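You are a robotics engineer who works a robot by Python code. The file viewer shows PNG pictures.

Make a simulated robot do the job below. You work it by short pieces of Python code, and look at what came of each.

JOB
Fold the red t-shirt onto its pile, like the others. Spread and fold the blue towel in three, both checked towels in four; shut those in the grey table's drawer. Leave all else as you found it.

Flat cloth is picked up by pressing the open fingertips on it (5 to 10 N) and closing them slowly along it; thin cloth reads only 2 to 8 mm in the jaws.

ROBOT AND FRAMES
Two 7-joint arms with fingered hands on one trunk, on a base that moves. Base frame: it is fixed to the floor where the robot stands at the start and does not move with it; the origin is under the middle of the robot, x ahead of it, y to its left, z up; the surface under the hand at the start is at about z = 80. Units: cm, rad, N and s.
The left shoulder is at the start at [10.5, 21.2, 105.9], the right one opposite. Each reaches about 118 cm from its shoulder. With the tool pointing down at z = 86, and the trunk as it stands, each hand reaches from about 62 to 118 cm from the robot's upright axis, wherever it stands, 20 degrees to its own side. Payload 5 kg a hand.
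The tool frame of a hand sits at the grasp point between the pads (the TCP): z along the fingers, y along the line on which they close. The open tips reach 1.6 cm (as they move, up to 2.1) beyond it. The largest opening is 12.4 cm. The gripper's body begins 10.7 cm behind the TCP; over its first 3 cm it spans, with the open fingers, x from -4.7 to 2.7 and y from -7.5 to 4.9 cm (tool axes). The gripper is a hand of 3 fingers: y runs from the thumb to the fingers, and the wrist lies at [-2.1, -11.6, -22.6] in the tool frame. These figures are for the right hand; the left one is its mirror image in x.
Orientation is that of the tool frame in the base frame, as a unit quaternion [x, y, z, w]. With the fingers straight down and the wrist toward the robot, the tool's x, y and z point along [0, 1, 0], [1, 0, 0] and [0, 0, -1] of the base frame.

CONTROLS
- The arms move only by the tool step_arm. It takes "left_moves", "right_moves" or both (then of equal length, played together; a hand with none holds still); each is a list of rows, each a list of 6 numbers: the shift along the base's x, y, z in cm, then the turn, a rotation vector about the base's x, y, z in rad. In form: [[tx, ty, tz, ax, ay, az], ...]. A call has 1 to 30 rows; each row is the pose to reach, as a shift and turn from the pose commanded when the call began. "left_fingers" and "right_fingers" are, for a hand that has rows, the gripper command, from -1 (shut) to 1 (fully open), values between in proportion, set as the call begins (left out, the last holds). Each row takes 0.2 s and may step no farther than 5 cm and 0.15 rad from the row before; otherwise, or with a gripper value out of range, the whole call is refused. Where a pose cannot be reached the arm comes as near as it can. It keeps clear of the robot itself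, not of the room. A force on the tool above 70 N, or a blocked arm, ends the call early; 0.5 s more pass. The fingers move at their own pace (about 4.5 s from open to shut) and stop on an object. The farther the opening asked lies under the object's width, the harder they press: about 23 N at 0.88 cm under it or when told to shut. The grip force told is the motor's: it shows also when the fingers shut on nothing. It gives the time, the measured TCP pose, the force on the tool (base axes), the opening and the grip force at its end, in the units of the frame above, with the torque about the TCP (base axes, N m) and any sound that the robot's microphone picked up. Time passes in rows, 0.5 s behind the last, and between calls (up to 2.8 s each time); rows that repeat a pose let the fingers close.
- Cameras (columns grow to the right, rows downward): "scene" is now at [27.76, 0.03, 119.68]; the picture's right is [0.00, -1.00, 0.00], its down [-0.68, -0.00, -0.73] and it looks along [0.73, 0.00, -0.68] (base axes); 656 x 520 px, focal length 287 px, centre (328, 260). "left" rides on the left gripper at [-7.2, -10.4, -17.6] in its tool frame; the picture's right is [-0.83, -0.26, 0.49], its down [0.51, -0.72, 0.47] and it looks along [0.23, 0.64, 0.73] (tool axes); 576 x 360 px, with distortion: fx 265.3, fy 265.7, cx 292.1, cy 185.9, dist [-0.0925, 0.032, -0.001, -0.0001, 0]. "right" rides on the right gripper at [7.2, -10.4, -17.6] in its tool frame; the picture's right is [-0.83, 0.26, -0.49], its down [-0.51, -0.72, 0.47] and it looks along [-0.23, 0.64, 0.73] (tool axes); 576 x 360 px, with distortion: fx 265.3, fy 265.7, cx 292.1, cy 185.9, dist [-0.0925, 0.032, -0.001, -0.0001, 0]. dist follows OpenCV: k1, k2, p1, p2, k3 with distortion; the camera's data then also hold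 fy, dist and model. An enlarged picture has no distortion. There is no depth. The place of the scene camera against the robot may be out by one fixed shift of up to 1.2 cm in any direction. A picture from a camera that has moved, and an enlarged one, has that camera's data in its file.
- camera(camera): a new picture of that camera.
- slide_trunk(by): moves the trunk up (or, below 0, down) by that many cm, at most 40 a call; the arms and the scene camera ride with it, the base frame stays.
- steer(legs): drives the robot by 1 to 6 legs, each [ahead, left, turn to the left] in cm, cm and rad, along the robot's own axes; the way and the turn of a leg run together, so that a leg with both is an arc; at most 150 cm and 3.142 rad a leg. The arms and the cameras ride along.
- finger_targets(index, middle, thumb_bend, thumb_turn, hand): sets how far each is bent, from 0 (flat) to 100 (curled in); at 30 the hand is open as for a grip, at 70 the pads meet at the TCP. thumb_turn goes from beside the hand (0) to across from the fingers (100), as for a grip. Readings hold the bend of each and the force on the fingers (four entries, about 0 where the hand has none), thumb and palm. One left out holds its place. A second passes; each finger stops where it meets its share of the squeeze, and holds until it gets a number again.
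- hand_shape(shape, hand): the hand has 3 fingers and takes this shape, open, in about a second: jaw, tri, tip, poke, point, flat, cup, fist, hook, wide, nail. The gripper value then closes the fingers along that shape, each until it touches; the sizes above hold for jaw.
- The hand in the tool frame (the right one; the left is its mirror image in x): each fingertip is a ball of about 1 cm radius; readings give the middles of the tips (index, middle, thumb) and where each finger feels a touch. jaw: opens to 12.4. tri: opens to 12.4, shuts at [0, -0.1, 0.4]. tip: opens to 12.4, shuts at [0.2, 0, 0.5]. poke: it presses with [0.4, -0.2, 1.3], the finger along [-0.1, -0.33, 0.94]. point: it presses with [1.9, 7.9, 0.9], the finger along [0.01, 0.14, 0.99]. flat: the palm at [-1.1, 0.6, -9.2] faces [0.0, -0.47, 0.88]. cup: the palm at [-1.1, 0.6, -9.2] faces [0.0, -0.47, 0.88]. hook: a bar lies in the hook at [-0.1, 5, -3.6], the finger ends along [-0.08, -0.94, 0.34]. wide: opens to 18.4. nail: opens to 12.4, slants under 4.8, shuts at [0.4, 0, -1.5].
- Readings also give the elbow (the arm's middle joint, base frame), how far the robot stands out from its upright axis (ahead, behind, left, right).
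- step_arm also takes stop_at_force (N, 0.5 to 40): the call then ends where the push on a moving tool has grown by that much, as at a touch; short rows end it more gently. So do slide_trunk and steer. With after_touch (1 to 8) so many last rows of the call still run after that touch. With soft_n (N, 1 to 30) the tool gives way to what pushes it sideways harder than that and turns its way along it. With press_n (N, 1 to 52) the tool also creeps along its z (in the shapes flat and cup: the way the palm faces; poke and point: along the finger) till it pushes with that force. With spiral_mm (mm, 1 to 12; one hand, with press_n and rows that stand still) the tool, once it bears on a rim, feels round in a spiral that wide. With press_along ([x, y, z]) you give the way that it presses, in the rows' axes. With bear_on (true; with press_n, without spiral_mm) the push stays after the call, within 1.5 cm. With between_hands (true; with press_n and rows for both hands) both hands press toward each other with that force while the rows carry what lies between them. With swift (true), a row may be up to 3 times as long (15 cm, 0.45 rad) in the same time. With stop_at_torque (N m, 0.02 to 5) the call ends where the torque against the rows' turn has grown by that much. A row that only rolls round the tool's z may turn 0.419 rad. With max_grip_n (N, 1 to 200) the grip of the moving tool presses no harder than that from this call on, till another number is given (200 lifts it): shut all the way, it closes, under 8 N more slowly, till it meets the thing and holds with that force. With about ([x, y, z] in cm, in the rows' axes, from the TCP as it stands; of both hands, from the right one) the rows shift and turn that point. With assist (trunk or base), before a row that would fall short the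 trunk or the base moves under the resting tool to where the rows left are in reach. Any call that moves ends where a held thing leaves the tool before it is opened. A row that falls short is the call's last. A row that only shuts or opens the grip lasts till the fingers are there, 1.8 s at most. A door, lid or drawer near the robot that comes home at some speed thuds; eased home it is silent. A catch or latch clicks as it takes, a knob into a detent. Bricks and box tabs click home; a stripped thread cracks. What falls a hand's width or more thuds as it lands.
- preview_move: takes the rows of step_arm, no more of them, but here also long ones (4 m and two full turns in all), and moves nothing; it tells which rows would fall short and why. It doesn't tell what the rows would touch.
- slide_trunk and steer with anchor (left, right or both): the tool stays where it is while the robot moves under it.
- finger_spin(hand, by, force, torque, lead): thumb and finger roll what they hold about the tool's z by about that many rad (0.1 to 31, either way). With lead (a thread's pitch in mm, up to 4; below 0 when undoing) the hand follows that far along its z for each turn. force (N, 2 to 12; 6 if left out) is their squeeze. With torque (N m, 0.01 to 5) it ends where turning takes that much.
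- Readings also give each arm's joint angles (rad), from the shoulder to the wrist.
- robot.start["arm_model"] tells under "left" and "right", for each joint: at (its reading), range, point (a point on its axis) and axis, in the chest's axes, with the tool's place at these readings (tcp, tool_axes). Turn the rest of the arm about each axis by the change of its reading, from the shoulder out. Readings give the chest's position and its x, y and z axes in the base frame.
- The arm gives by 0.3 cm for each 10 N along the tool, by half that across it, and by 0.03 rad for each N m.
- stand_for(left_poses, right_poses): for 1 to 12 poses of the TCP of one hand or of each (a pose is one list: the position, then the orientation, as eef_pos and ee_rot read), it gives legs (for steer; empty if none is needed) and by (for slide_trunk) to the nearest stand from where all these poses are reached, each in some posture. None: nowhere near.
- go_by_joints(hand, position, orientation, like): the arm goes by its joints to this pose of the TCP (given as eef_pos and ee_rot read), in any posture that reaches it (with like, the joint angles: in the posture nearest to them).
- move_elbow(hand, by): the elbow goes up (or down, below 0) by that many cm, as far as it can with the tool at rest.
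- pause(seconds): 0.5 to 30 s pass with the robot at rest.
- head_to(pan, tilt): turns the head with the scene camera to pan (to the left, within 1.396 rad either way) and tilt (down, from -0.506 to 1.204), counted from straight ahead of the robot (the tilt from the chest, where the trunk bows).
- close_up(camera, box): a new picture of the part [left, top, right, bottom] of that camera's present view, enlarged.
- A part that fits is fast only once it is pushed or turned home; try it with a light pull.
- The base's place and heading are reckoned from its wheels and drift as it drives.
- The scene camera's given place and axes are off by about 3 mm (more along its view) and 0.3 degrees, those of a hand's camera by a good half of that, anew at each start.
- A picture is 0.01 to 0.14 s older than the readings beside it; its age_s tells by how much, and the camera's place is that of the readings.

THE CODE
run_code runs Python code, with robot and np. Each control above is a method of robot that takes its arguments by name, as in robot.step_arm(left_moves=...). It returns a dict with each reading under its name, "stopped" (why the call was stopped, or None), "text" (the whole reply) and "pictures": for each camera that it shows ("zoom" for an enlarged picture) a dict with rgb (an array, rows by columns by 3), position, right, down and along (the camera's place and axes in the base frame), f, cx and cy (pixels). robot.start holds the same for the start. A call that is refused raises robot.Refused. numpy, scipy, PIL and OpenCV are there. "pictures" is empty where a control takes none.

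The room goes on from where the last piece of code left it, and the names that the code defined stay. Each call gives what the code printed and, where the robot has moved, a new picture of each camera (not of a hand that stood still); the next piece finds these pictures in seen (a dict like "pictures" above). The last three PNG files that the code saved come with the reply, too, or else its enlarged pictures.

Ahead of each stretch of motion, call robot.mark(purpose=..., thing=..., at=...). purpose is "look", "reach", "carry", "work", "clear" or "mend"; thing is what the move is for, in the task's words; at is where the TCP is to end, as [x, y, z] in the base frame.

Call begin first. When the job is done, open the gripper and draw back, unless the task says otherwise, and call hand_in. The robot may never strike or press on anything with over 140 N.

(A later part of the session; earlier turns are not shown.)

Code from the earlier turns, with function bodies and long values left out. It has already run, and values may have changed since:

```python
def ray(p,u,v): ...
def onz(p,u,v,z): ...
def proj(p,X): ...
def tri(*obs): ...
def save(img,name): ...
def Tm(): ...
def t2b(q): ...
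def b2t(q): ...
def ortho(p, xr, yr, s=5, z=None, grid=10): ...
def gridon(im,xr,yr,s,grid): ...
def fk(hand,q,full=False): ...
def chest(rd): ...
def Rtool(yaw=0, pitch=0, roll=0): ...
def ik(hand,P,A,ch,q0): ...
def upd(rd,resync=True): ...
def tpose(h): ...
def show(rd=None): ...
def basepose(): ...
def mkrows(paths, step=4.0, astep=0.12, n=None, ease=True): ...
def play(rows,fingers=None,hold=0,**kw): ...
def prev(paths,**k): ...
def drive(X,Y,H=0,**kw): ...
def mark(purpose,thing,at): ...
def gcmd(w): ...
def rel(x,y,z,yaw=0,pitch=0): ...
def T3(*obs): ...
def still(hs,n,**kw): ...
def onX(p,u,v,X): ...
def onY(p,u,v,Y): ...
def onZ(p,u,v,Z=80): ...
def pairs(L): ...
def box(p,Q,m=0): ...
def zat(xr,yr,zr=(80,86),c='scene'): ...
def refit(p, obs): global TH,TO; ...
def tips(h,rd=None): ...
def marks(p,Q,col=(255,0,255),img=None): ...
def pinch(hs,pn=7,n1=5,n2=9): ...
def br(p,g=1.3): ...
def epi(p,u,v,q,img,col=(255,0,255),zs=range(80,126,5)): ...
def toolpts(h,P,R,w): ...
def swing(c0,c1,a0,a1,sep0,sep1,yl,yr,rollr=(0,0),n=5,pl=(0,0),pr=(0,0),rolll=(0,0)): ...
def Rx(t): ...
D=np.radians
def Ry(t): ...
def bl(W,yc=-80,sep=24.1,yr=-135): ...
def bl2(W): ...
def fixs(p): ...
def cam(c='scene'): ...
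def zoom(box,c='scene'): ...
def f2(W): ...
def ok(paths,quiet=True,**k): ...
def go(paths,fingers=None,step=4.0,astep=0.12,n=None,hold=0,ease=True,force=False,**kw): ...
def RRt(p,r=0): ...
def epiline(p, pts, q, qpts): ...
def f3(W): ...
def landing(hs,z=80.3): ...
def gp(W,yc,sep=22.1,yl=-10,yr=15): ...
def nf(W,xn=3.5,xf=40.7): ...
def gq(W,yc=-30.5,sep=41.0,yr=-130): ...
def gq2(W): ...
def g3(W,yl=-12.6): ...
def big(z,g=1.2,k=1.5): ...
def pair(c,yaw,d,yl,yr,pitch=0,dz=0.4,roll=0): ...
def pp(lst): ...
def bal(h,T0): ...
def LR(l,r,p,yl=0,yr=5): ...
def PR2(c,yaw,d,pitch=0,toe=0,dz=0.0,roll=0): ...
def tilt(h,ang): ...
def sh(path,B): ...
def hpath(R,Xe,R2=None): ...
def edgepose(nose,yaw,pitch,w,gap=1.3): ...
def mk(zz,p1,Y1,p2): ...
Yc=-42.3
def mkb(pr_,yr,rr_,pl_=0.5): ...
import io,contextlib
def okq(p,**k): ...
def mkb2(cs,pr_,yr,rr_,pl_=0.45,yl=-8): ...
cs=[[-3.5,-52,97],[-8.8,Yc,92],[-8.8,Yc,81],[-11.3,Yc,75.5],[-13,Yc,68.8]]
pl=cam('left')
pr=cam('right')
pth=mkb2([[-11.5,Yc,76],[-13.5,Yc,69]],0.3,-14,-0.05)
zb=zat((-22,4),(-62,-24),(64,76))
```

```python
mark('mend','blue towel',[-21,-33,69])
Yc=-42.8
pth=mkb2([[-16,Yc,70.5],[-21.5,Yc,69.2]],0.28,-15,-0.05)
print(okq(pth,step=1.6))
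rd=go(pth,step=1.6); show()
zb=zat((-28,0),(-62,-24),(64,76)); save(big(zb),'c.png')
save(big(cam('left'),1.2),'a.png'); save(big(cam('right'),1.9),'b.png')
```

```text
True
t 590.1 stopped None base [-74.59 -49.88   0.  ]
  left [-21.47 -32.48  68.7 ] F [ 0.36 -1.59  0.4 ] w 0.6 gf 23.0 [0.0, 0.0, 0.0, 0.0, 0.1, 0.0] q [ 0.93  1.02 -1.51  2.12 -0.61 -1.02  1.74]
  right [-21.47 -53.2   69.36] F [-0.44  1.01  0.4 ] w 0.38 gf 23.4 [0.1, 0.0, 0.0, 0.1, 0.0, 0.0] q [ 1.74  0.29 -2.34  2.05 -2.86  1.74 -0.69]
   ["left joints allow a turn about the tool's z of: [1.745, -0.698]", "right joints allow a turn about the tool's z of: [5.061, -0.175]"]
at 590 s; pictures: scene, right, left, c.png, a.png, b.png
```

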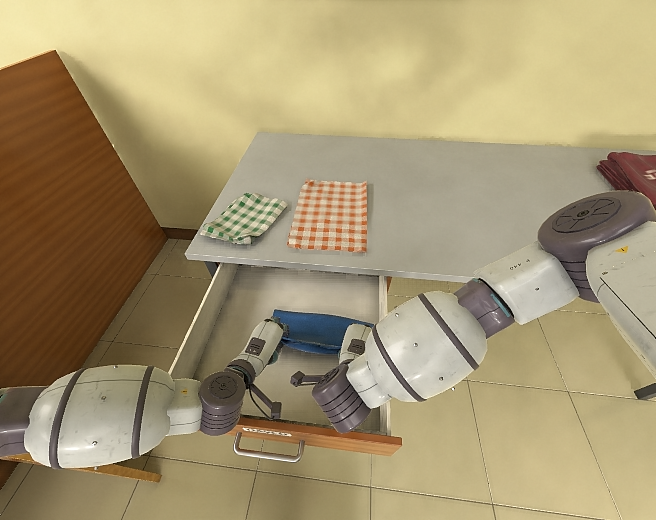

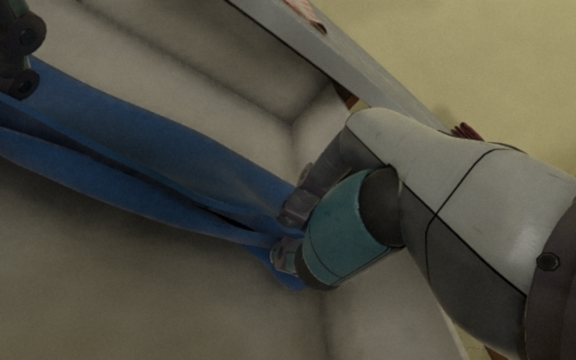

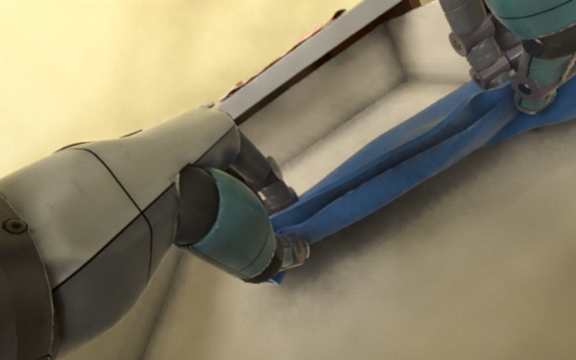

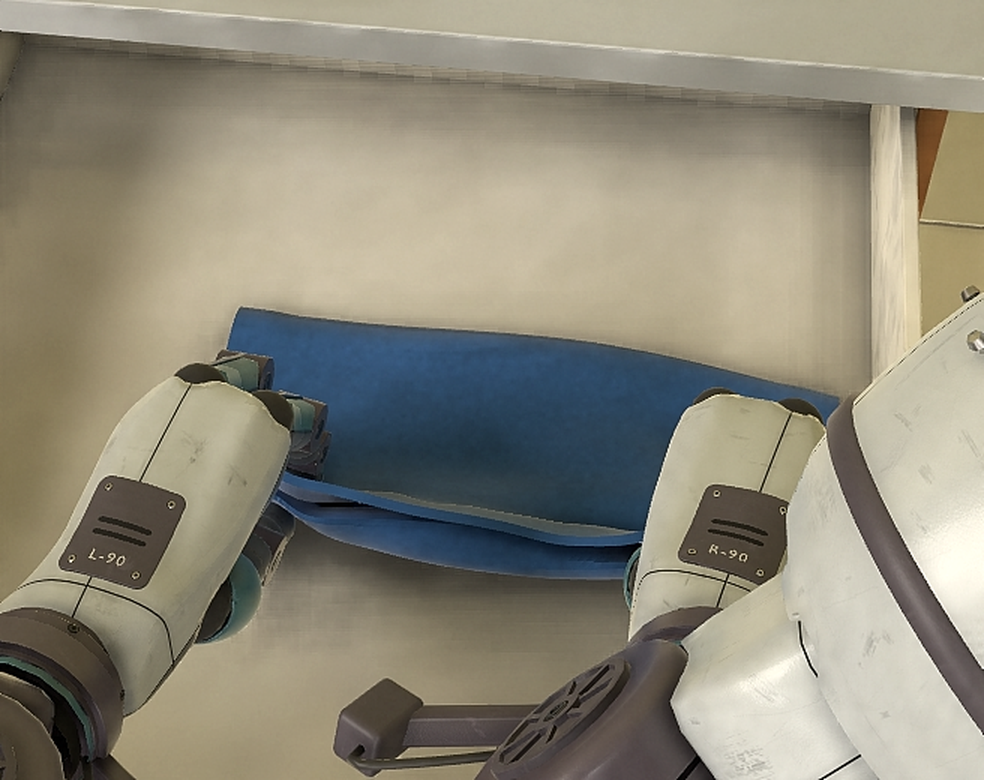

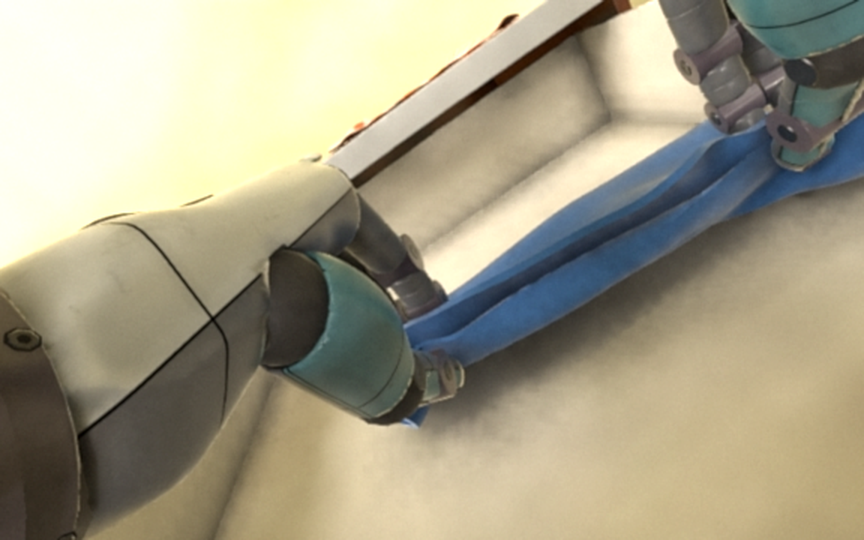

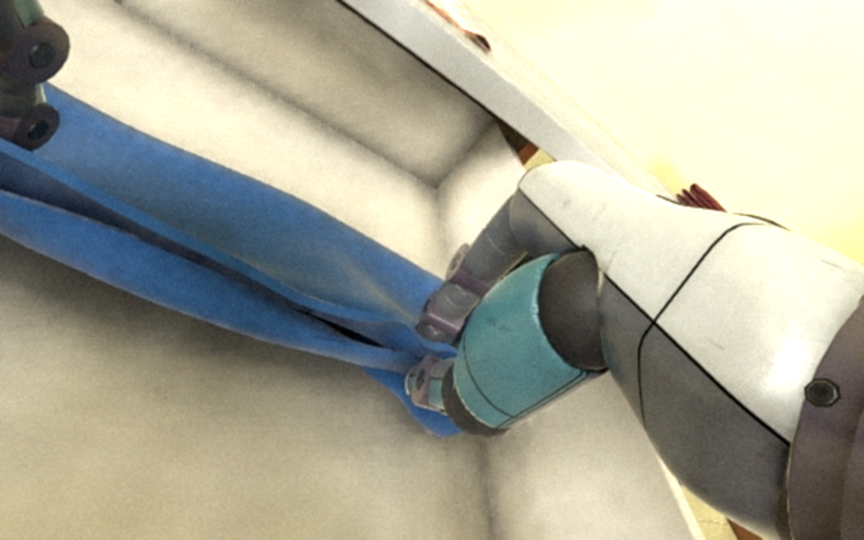

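```python
print([np.round(onZ(zb,u/1.5,v/1.5,66.5),1) for u,v in ((240,308),(540,335),(838,398))])
RLd=Rtool(D(-8),0.45,0); RRd=Rtool(D(-15),0.28,-0.05)
p1={'left':[([-22.5,-32.5,69.0],RLd)],'right':[([-24.8,-52.9,69.4],RRd)]}
p2={'left':[([-23.5,-32.5,69.6],RLd)],'right':[([-25.6,-52.9,70.0],RRd)]}
print(okq({h:p1[h]+p2[h] for h in p1},step=1.2))
rd=go(p1,step=1.2); show()
save(big(cam('right'),1.9),'a.png')
zb=zat((-30,0),(-62,-24),(64,76)); save(big(zb),'c.png')
```

```text
[array([-10.3, -28.1,  66.5]), array([-10.4, -43.2,  66.5]), array([-12.4, -57.8,  66.5])]
True
t 591.5 stopped None base [-74.58 -49.89   0.  ]
  left [-22.46 -32.52  68.46] F [-0.1  -1.02  0.2 ] w 0.6 gf 23.3 [0.0, 0.1, 0.0, 0.0, 0.0, 0.1] q [ 0.91  1.03 -1.51  2.13 -0.62 -1.03  1.75]
  right [-24.75 -52.97  68.92] F [-0.46  0.56  0.4 ] w 0.38 gf 22.8 [0.0, 0.1, 0.0, 0.0, 0.0, 0.0] q [ 1.72  0.27 -2.37  2.08 -2.86  1.79 -0.64]
   ["left joints allow a turn about the tool's z of: [1.745, -0.698]", "right joints allow a turn about the tool's z of: [4.887, -0.175]"]
at 592 s; pictures: scene, right, left, a.png, c.png
```

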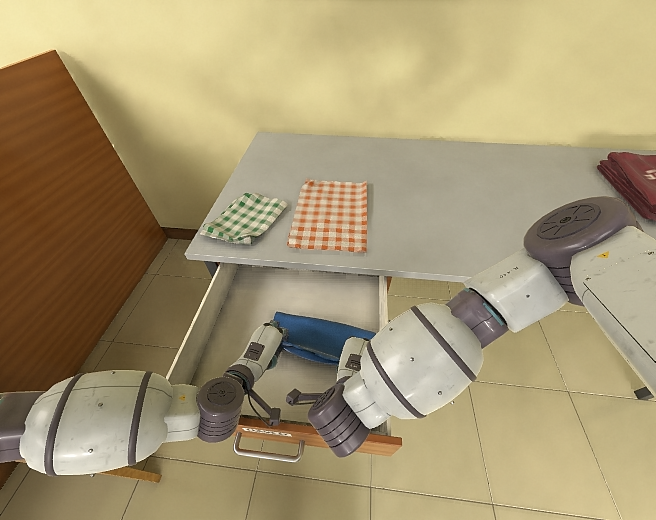

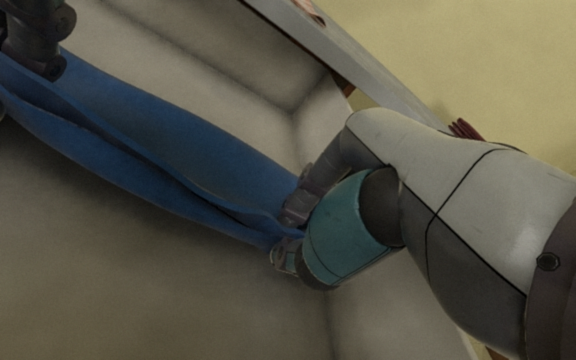

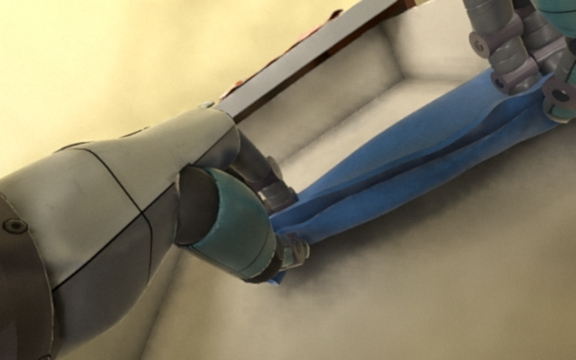

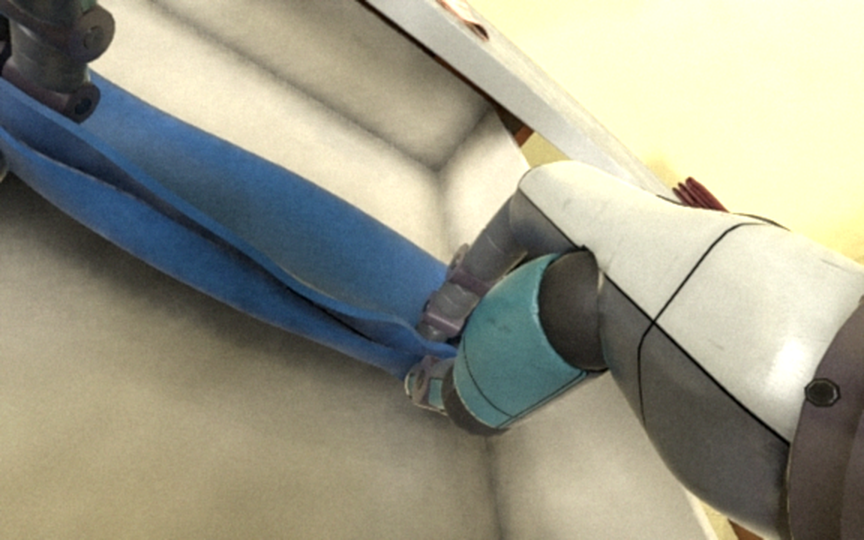

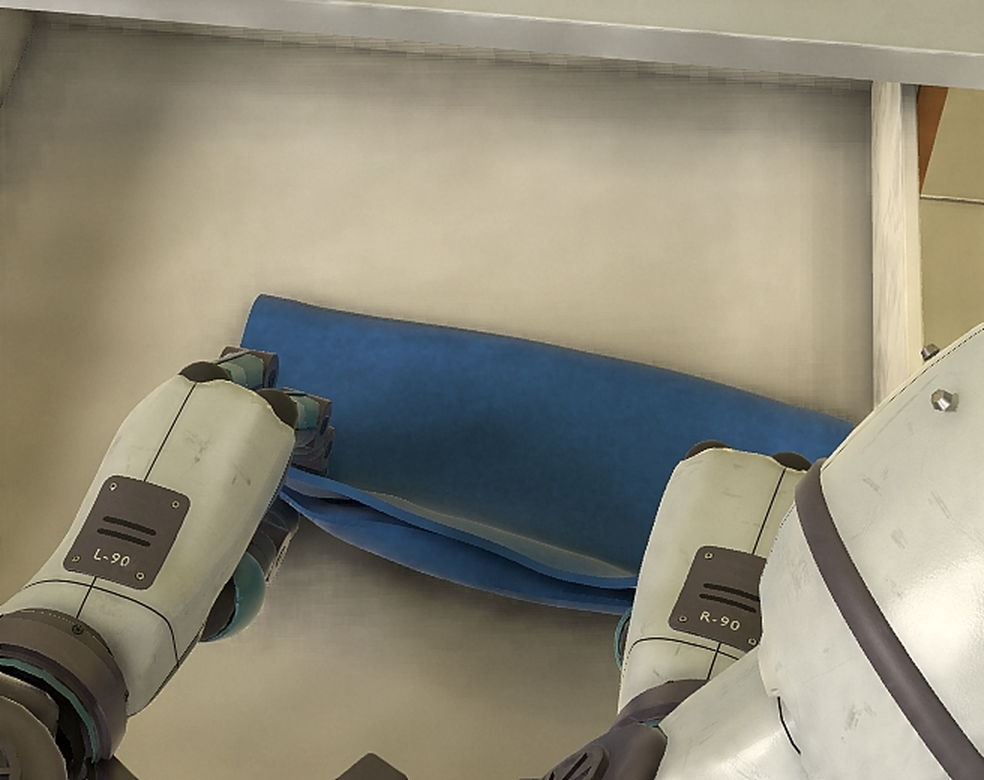

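```python
mark('clear','blue towel',[-24.5,-32.5,69.5])
RLd=Rtool(D(-8),0.35,0)
p2={'left':[([-24.5,-32.5,69.8],RLd)],'right':[([-26.5,-52.9,70.2],RRd)]}
rd=go(p2,fingers={'left':gcmd(5),'right':gcmd(5)},n=8); show()
save(big(cam('left'),1.2),'a.png'); save(big(cam('right'),1.9),'b.png')
zb=zat((-30,0),(-62,-24),(64,76)); save(big(zb),'c.png')
print(tips('left'),tips('right'))
```

```text
t 593.6 stopped None base [-74.58 -49.89   0.  ]
  left [-24.53 -32.44  69.33] F [ 0.21 -0.24  0.4 ] w 5.04 gf 0.1 [0.0, 0.1, 0.0, 0.1, 0.0, 0.0] q [ 0.95  1.05 -1.53  2.2  -0.47 -1.06  1.67]
  right [-26.5  -53.03  69.71] F [-0.63 -0.06  0.2 ] w 5.02 gf 0.0 [0.1, 0.0, 0.1, 0.0, 0.0, 0.0] q [ 1.71  0.26 -2.37  2.12 -2.86  1.83 -0.62]
   ["left joints allow a turn about the tool's z of: [1.571, -0.698]", "right joints allow a turn about the tool's z of: [4.887, -0.175]"]
[[-21.21 -33.75  70.05]
 [-20.89 -31.3   70.02]
 [-27.77 -32.04  67.76]] [[-22.86 -53.19  70.14]
 [-23.74 -55.39  70.3 ]
 [-29.74 -52.17  68.44]]
at 594 s; pictures: scene, right, left, a.png, b.png, c.png
```

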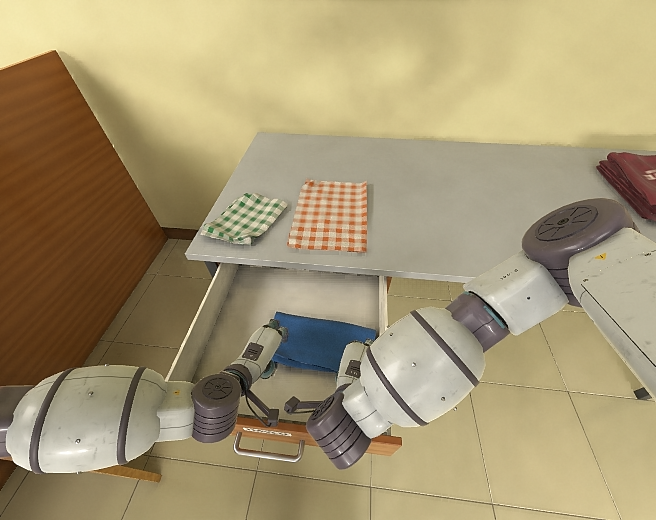

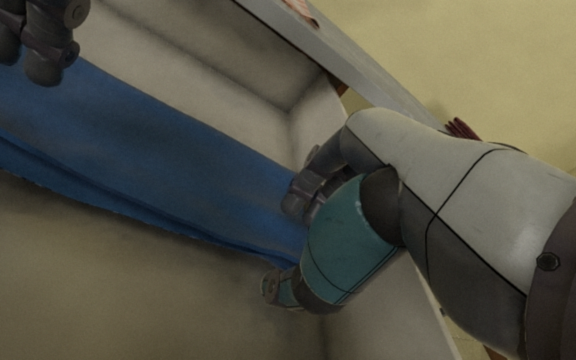

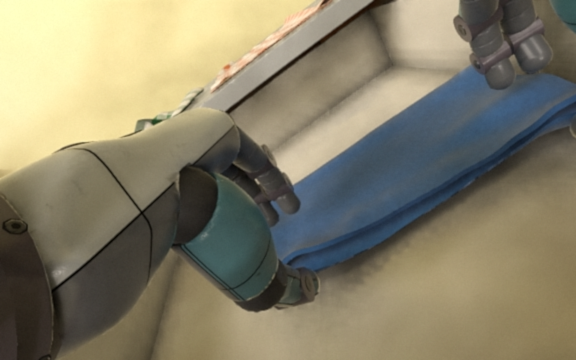

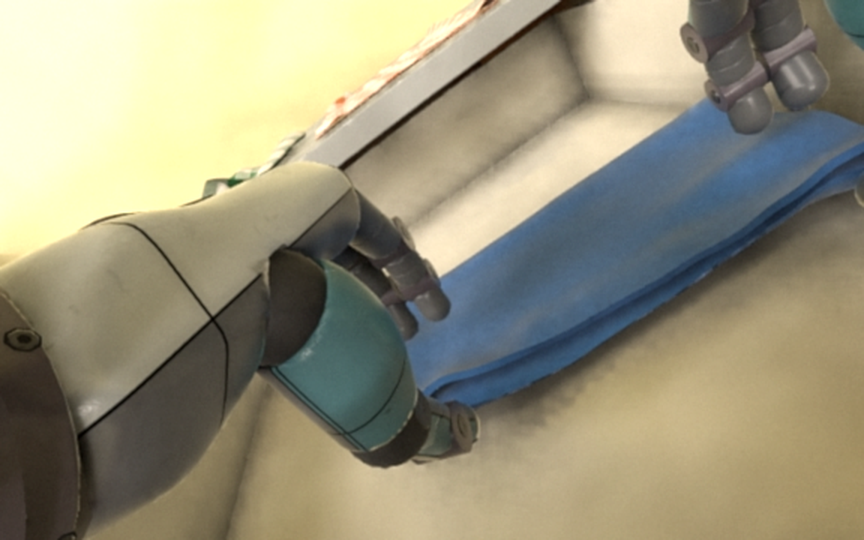

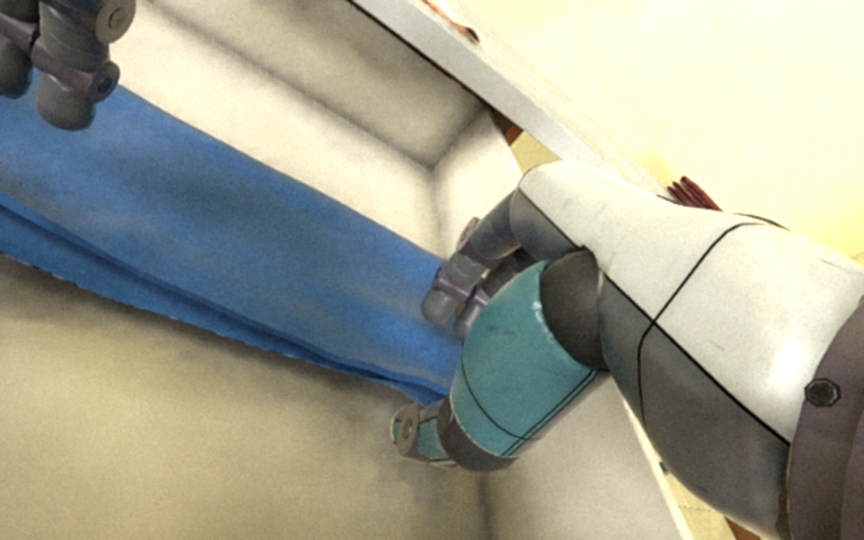

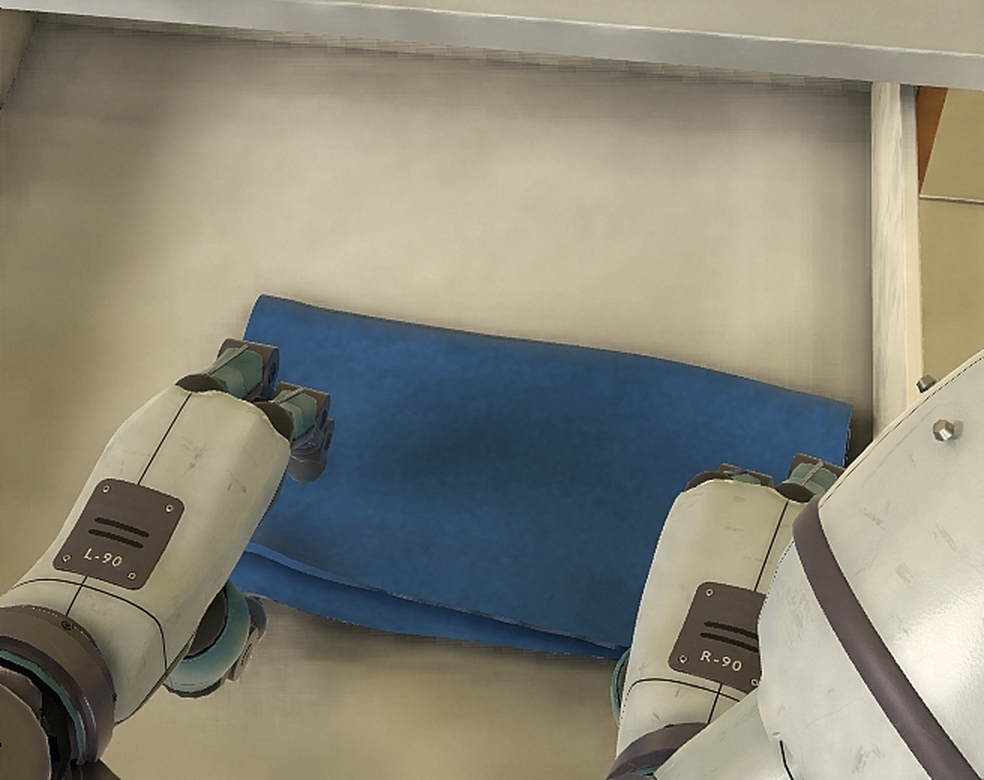

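```python
zl=zoom([340,30,440,100],'left'); zr=zoom([240,75,340,145],'right')
save(big(zl,1.3),'a.png'); save(big(zr,2.4),'b.png')
pl=cam('left'); pr=cam('right')
print(T3((pl,588/1.5,99/1.5),(pr,433/1.5,167/1.5)))
print('near edge',[np.round(onZ(zb,u/1.5,v/1.5,65.8),1) for u,v in ((250,596),(420,634),(610,658))])
print('right',onZ(pr,445/1.5,402/1.5,66),onZ(pr,350/1.5,371/1.5,66),'left',onZ(pl,475/1.5,405/1.5,66))
```

```text
(array([  4.33, -58.67,  66.16]), array([0.64, 0.64]))
near edge [array([-25.9, -31.5,  65.8]), array([-26.8, -39.4,  65.8]), array([-27. , -47.9,  65.8])]
right [-26.41 -56.23  66.  ] [-26.06 -49.66  66.  ] left [-25.52 -32.63  66.  ]
at 594 s; pictures: a.png, b.png
```

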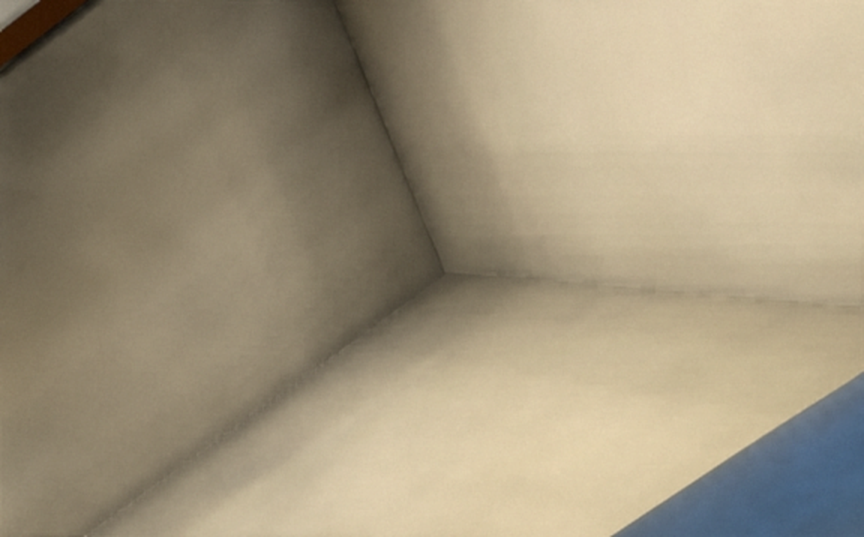

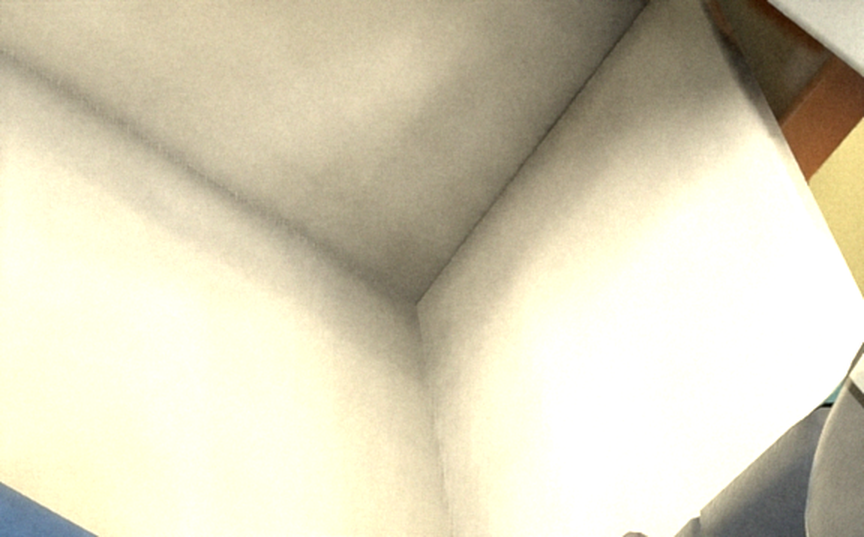

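```python
print(T3((zl,445/1.5,272/1.5),(zr,416/1.5,303/1.5)),onY(zl,445/1.5,272/1.5,-59.4))
mark('work','blue towel',[-12,-32.5,68])
Pl=np.array(tpose('left')); Pr=np.array(tpose('right'))
dL=67.76-66.0; dR=68.44-0.5-66.0
rows=lambda d:[[0,0,-d*k/6,0,0,0] for k in range(1,7)]
rd=upd(robot.step_arm(left_moves=rows(dL),right_moves=rows(dR),stop_at_force=2.5)); show(); print(tips('left'),tips('right'))
```

```text
(array([  3.06, -58.34,  66.45]), array([0.38, 0.38])) [  4.89 -59.4   65.38]
t 595.4 stopped stopped in row 6 (left hand): the force on the tool changed by as much as was asked; the commanded pose now lies on the row's line, as far along as the tool got base [-74.58 -49.89   0.  ]
  left [-24.45 -32.5   67.9 ] F [ 0.46 -0.56  1.  ] w 5.02 gf 0.2 [0.0, 0.1, 0.1, 0.1, 0.4, 0.1] q [ 0.94  1.04 -1.53  2.16 -0.49 -1.05  1.68]
  right [-26.54 -52.96  68.13] F [-0.64 -0.28  0.2 ] w 5.02 gf 0.3 [0.0, 0.0, 0.1, 0.0, 0.0, 0.0] q [ 1.7   0.24 -2.4   2.09 -2.86  1.81 -0.6 ]
   ["left joints allow a turn about the tool's z of: [1.571, -0.698]", "right joints allow a turn about the tool's z of: [4.887, -0.175]", "stopped in row 6 (left hand): the force on the tool changed by as much as was asked; the commanded pose now lies on the row's line, as far along as the tool got"]
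[[-21.13 -33.81  68.61]
 [-20.81 -31.36  68.57]
 [-27.69 -32.1   66.35]] [[-22.89 -53.12  68.56]
 [-23.77 -55.31  68.71]
 [-29.78 -52.09  66.87]]
at 595 s; pictures: scene, right, left
```

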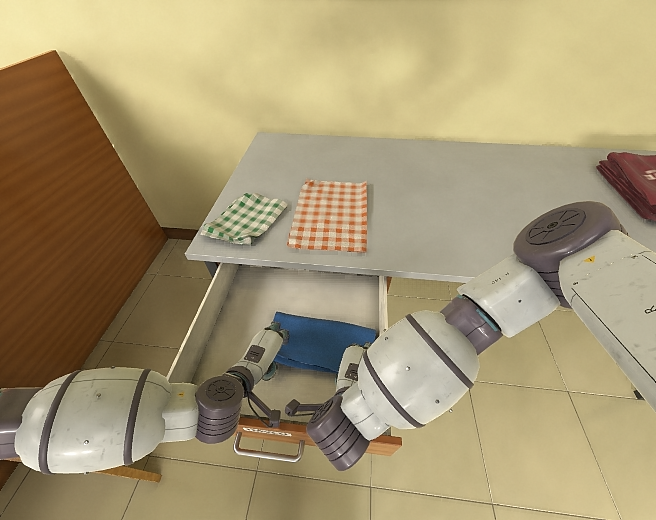

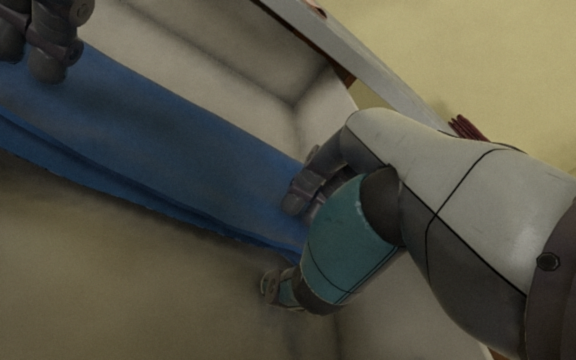

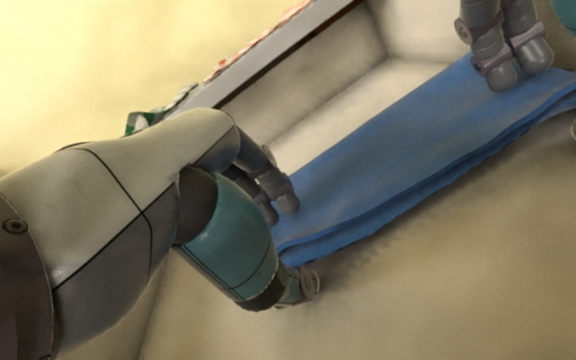

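```python
def mv(dl,dr,n,**kw):
    s=(1-np.cos(np.pi*np.arange(1,n+1)/n))/2
    a={}
    if dl is not None: v=t2b(np.array(dl,float))-t2b(np.zeros(3)); a['left_moves']=[list(v*k)+[0,0,0] for k in s]
    if dr is not None: v=t2b(np.array(dr,float))-t2b(np.zeros(3)); a['right_moves']=[list(v*k)+[0,0,0] for k in s]
    t=robot.preview_move(**a)['text']
    if 'would fall short' in t: print(t); raise RuntimeError('short')
    return upd(robot.step_arm(**a,**kw))
rd=mv([6,0,0.2],[8,0,0.15],6); show()
zb=zat((-30,4),(-62,-24),(64,76)); save(big(zb),'c.png')
save(big(cam('left'),1.2),'a.png'); save(big(cam('right'),1.9),'b.png')
```

```text
t 597.3 stopped None base [-74.6  -49.88   0.  ]
  left [-18.48 -32.47  68.09] F [-0.06 -0.35  0.3 ] w 5.04 gf 0.0 [0.0, 0.0, 0.0, 0.1, 0.1, 0.0] q [ 1.01  1.   -1.5   2.08 -0.39 -0.98  1.64]
  right [-18.46 -52.93  68.37] F [-0.72 -0.1   0.3 ] w 5.04 gf 0.1 [0.0, 0.1, 0.1, 0.1, 0.0, 0.1] q [ 1.77  0.26 -2.37  1.98 -2.83  1.65 -0.68]
   ["left joints allow a turn about the tool's z of: [1.571, -0.698]", "right joints allow a turn about the tool's z of: [5.061, -0.175]"]
at 597 s; pictures: scene, right, left, c.png, a.png, b.png
```

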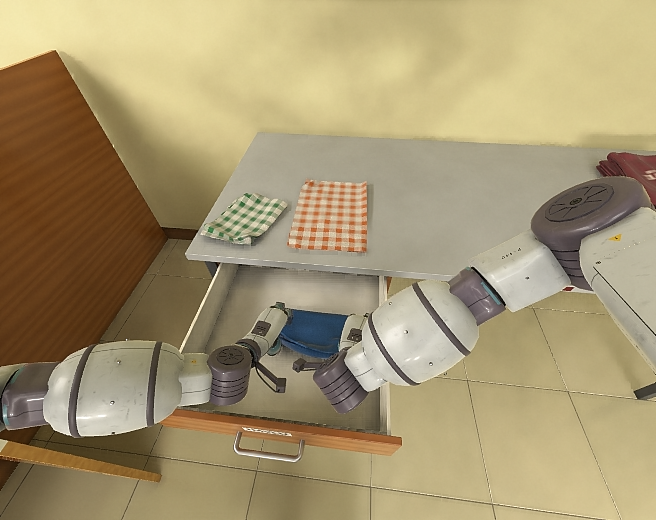

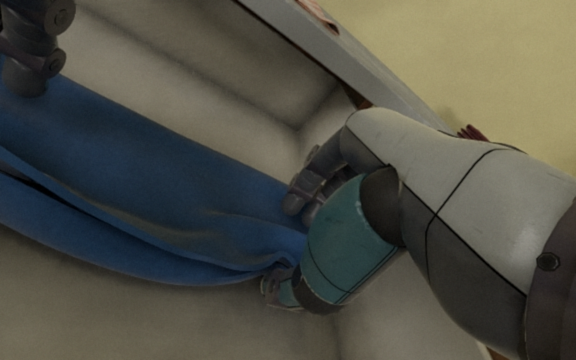

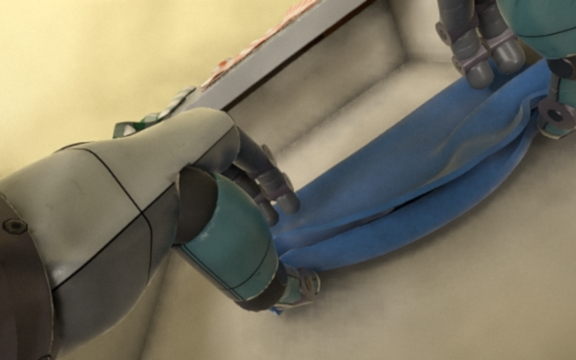

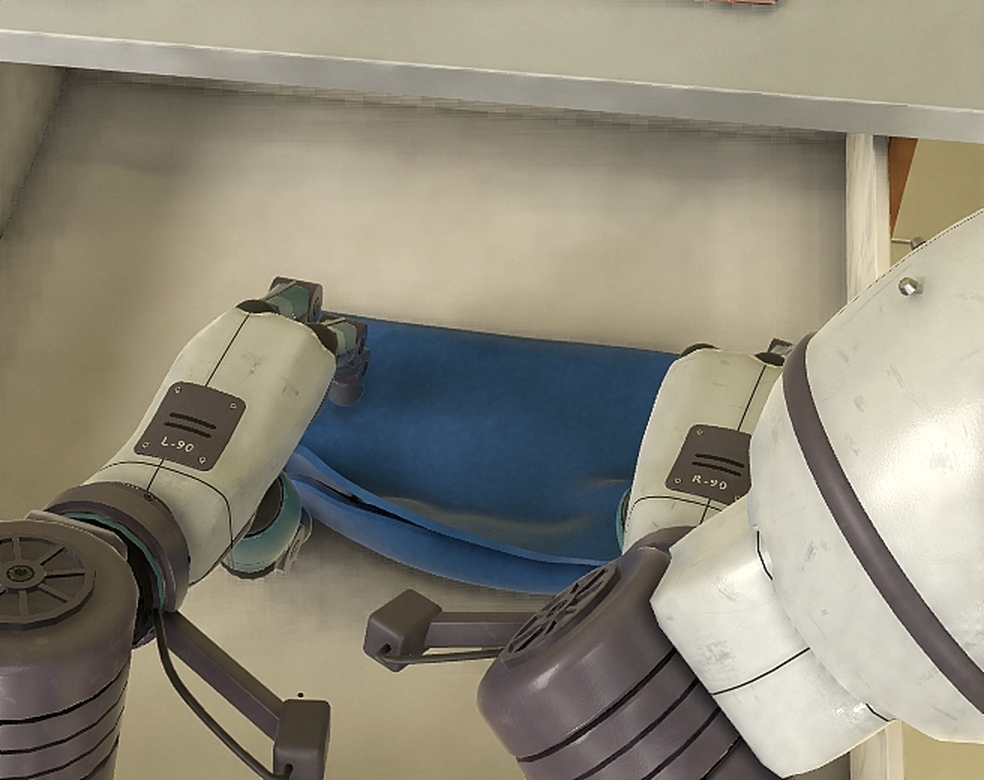

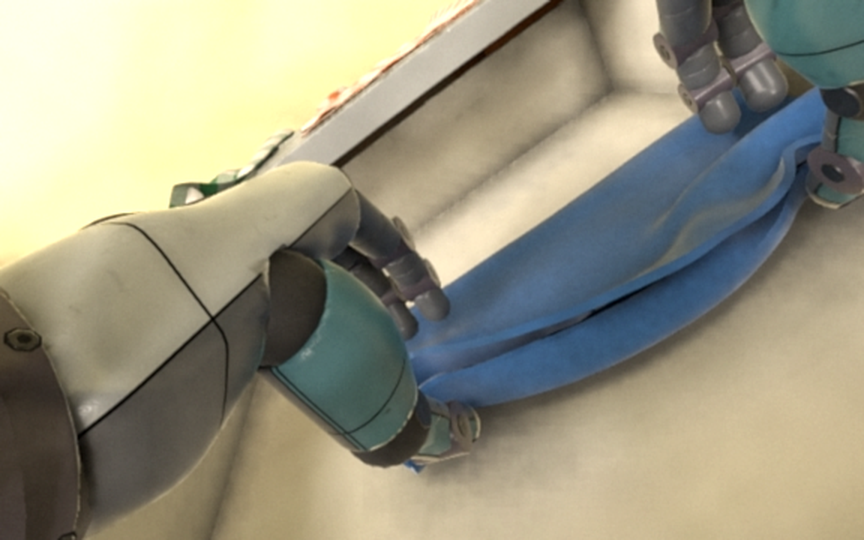

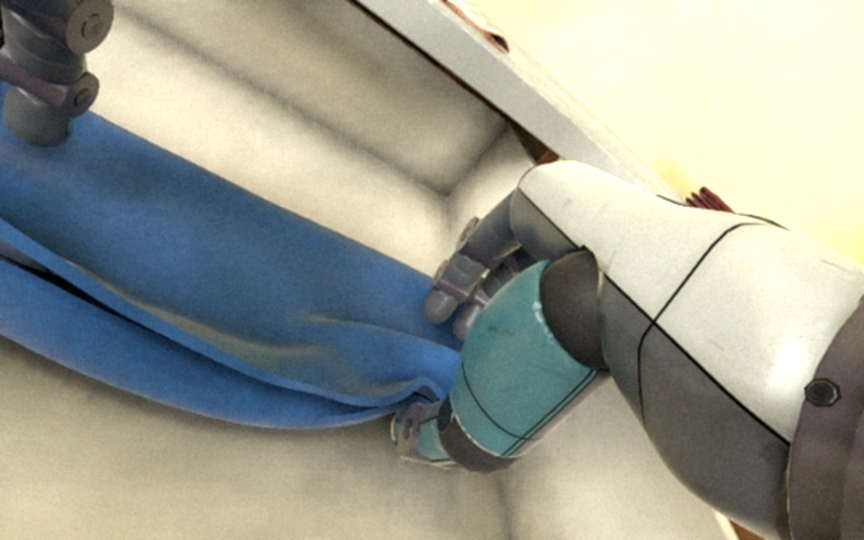

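```python
mark('mend','blue towel',[-25,-32.5,69])
rd=mv([-6.5,0,0.3],[-8,0,0.3],7); show()
zb=zat((-30,4),(-62,-24),(64,76)); save(big(zb),'c.png')
save(big(cam('left'),1.2),'a.png'); save(big(cam('right'),1.9),'b.png')
```

```text
t 599.1 stopped None base [-74.58 -49.89   0.  ]
  left [-25.02 -32.47  68.38] F [ 0.12 -0.28  0.4 ] w 5.02 gf 0.2 [0.0, 0.1, 0.0, 0.0, 0.0, 0.1] q [ 0.93  1.04 -1.53  2.18 -0.49 -1.06  1.67]
  right [-26.47 -52.93  68.53] F [-0.84  0.18  0.5 ] w 5.04 gf 0.1 [0.0, 0.0, 0.0, 0.0, 0.1, 0.0] q [ 1.71  0.24 -2.4   2.1  -2.85  1.82 -0.6 ]
   ["left joints allow a turn about the tool's z of: [1.571, -0.698]", "right joints allow a turn about the tool's z of: [4.887, -0.175]"]
at 599 s; pictures: scene, right, left, c.png, a.png, b.png
```

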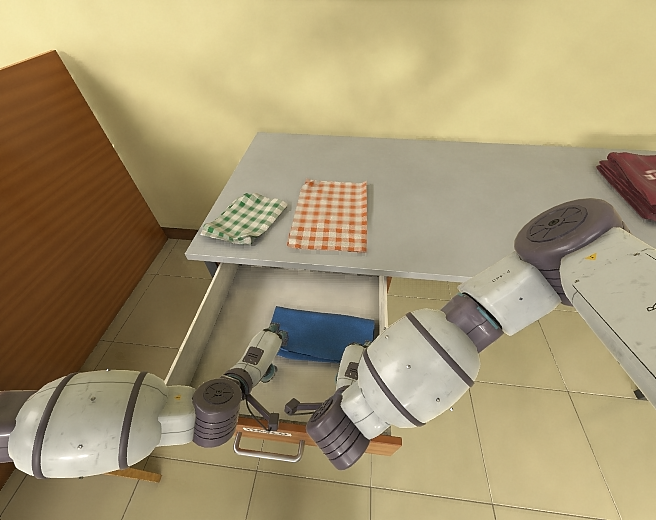

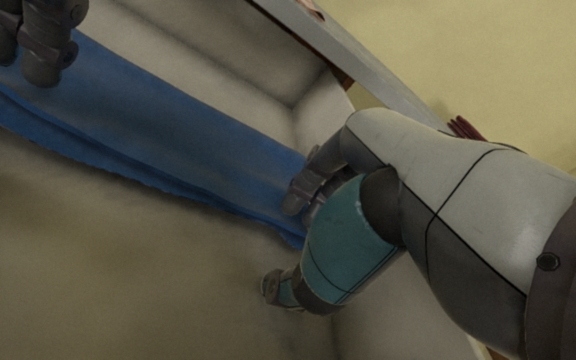

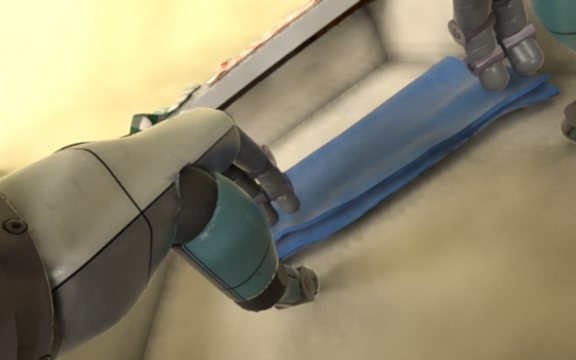

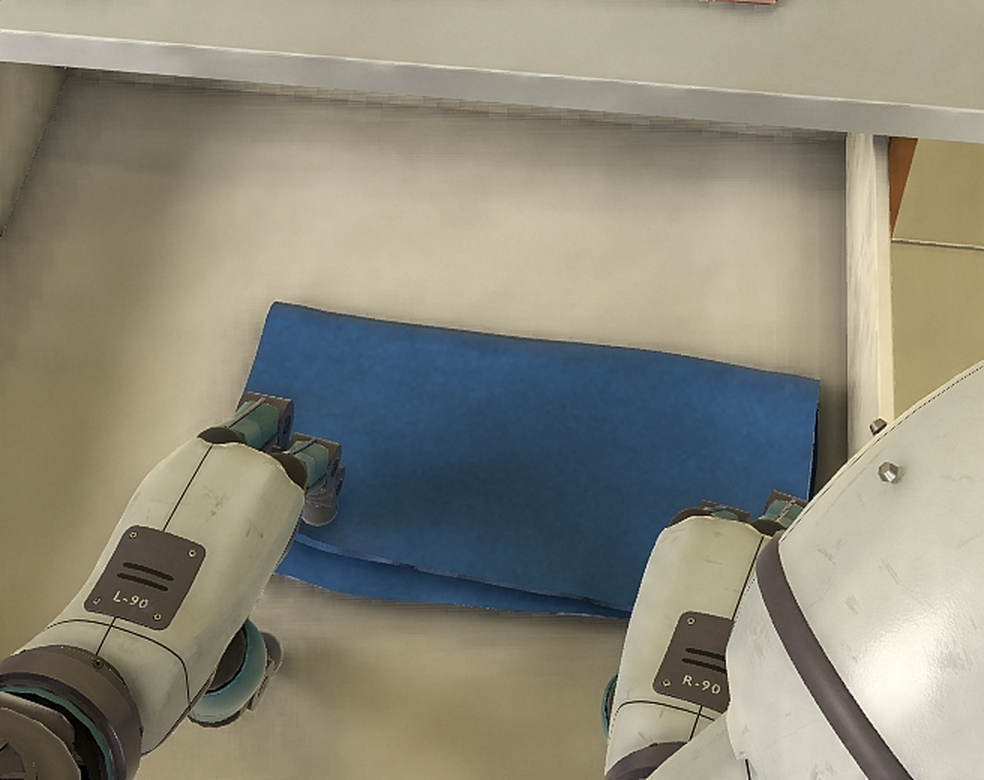

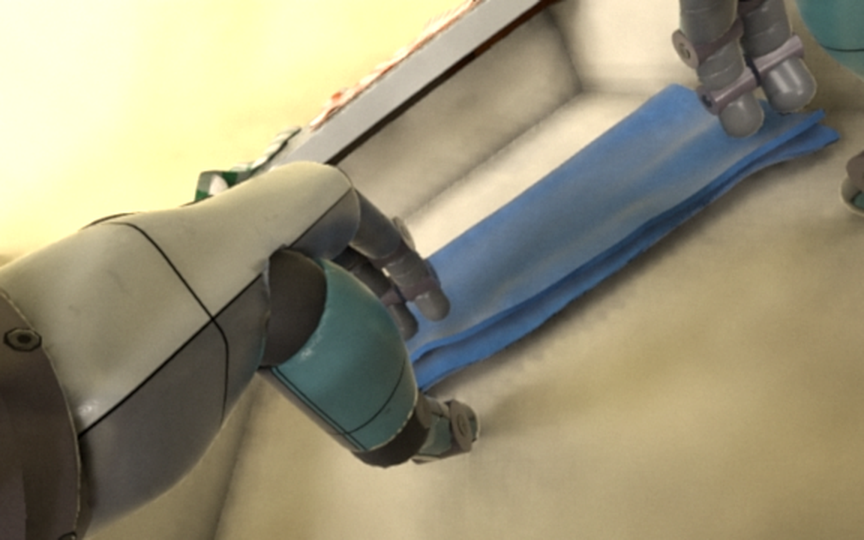

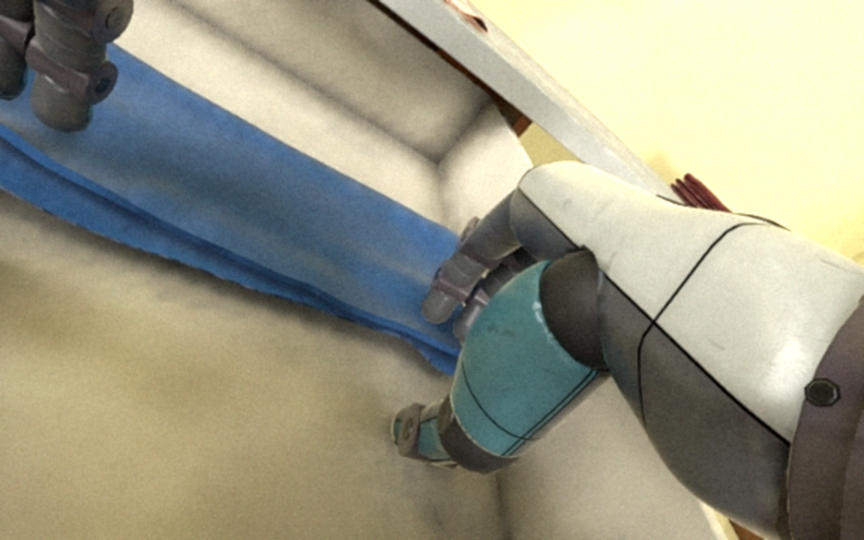

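```python
mark('work','blue towel',[-12.5,-32.5,68.2])
rd=mv([12.5,0,-0.25],[14,0,-0.15],11); show()
zb=zat((-30,4),(-62,-24),(64,76)); save(big(zb),'c.png')
save(big(cam('left'),1.2),'a.png'); save(big(cam('right'),1.9),'b.png')
```

```text
t 601.8 stopped None base [-74.59 -49.89   0.  ]
  left [-12.46 -32.49  68.16] F [ 0.16 -0.37  0.3 ] w 5.04 gf 0.0 [0.0, 0.0, 0.0, 0.0, 0.1, 0.0] q [ 1.08  0.95 -1.48  1.98 -0.3  -0.92  1.59]
  right [-12.53 -52.94  68.41] F [-1.09 -0.26  0.5 ] w 4.99 gf 0.1 [0.1, 0.0, 0.0, 0.1, 0.1, 0.0] q [ 1.81  0.27 -2.35  1.88 -2.8   1.54 -0.74]
   ["left joints allow a turn about the tool's z of: [4.538, -0.698]", "right joints allow a turn about the tool's z of: [5.061, -0.175]"]
at 602 s; pictures: scene, right, left, c.png, a.png, b.png
```

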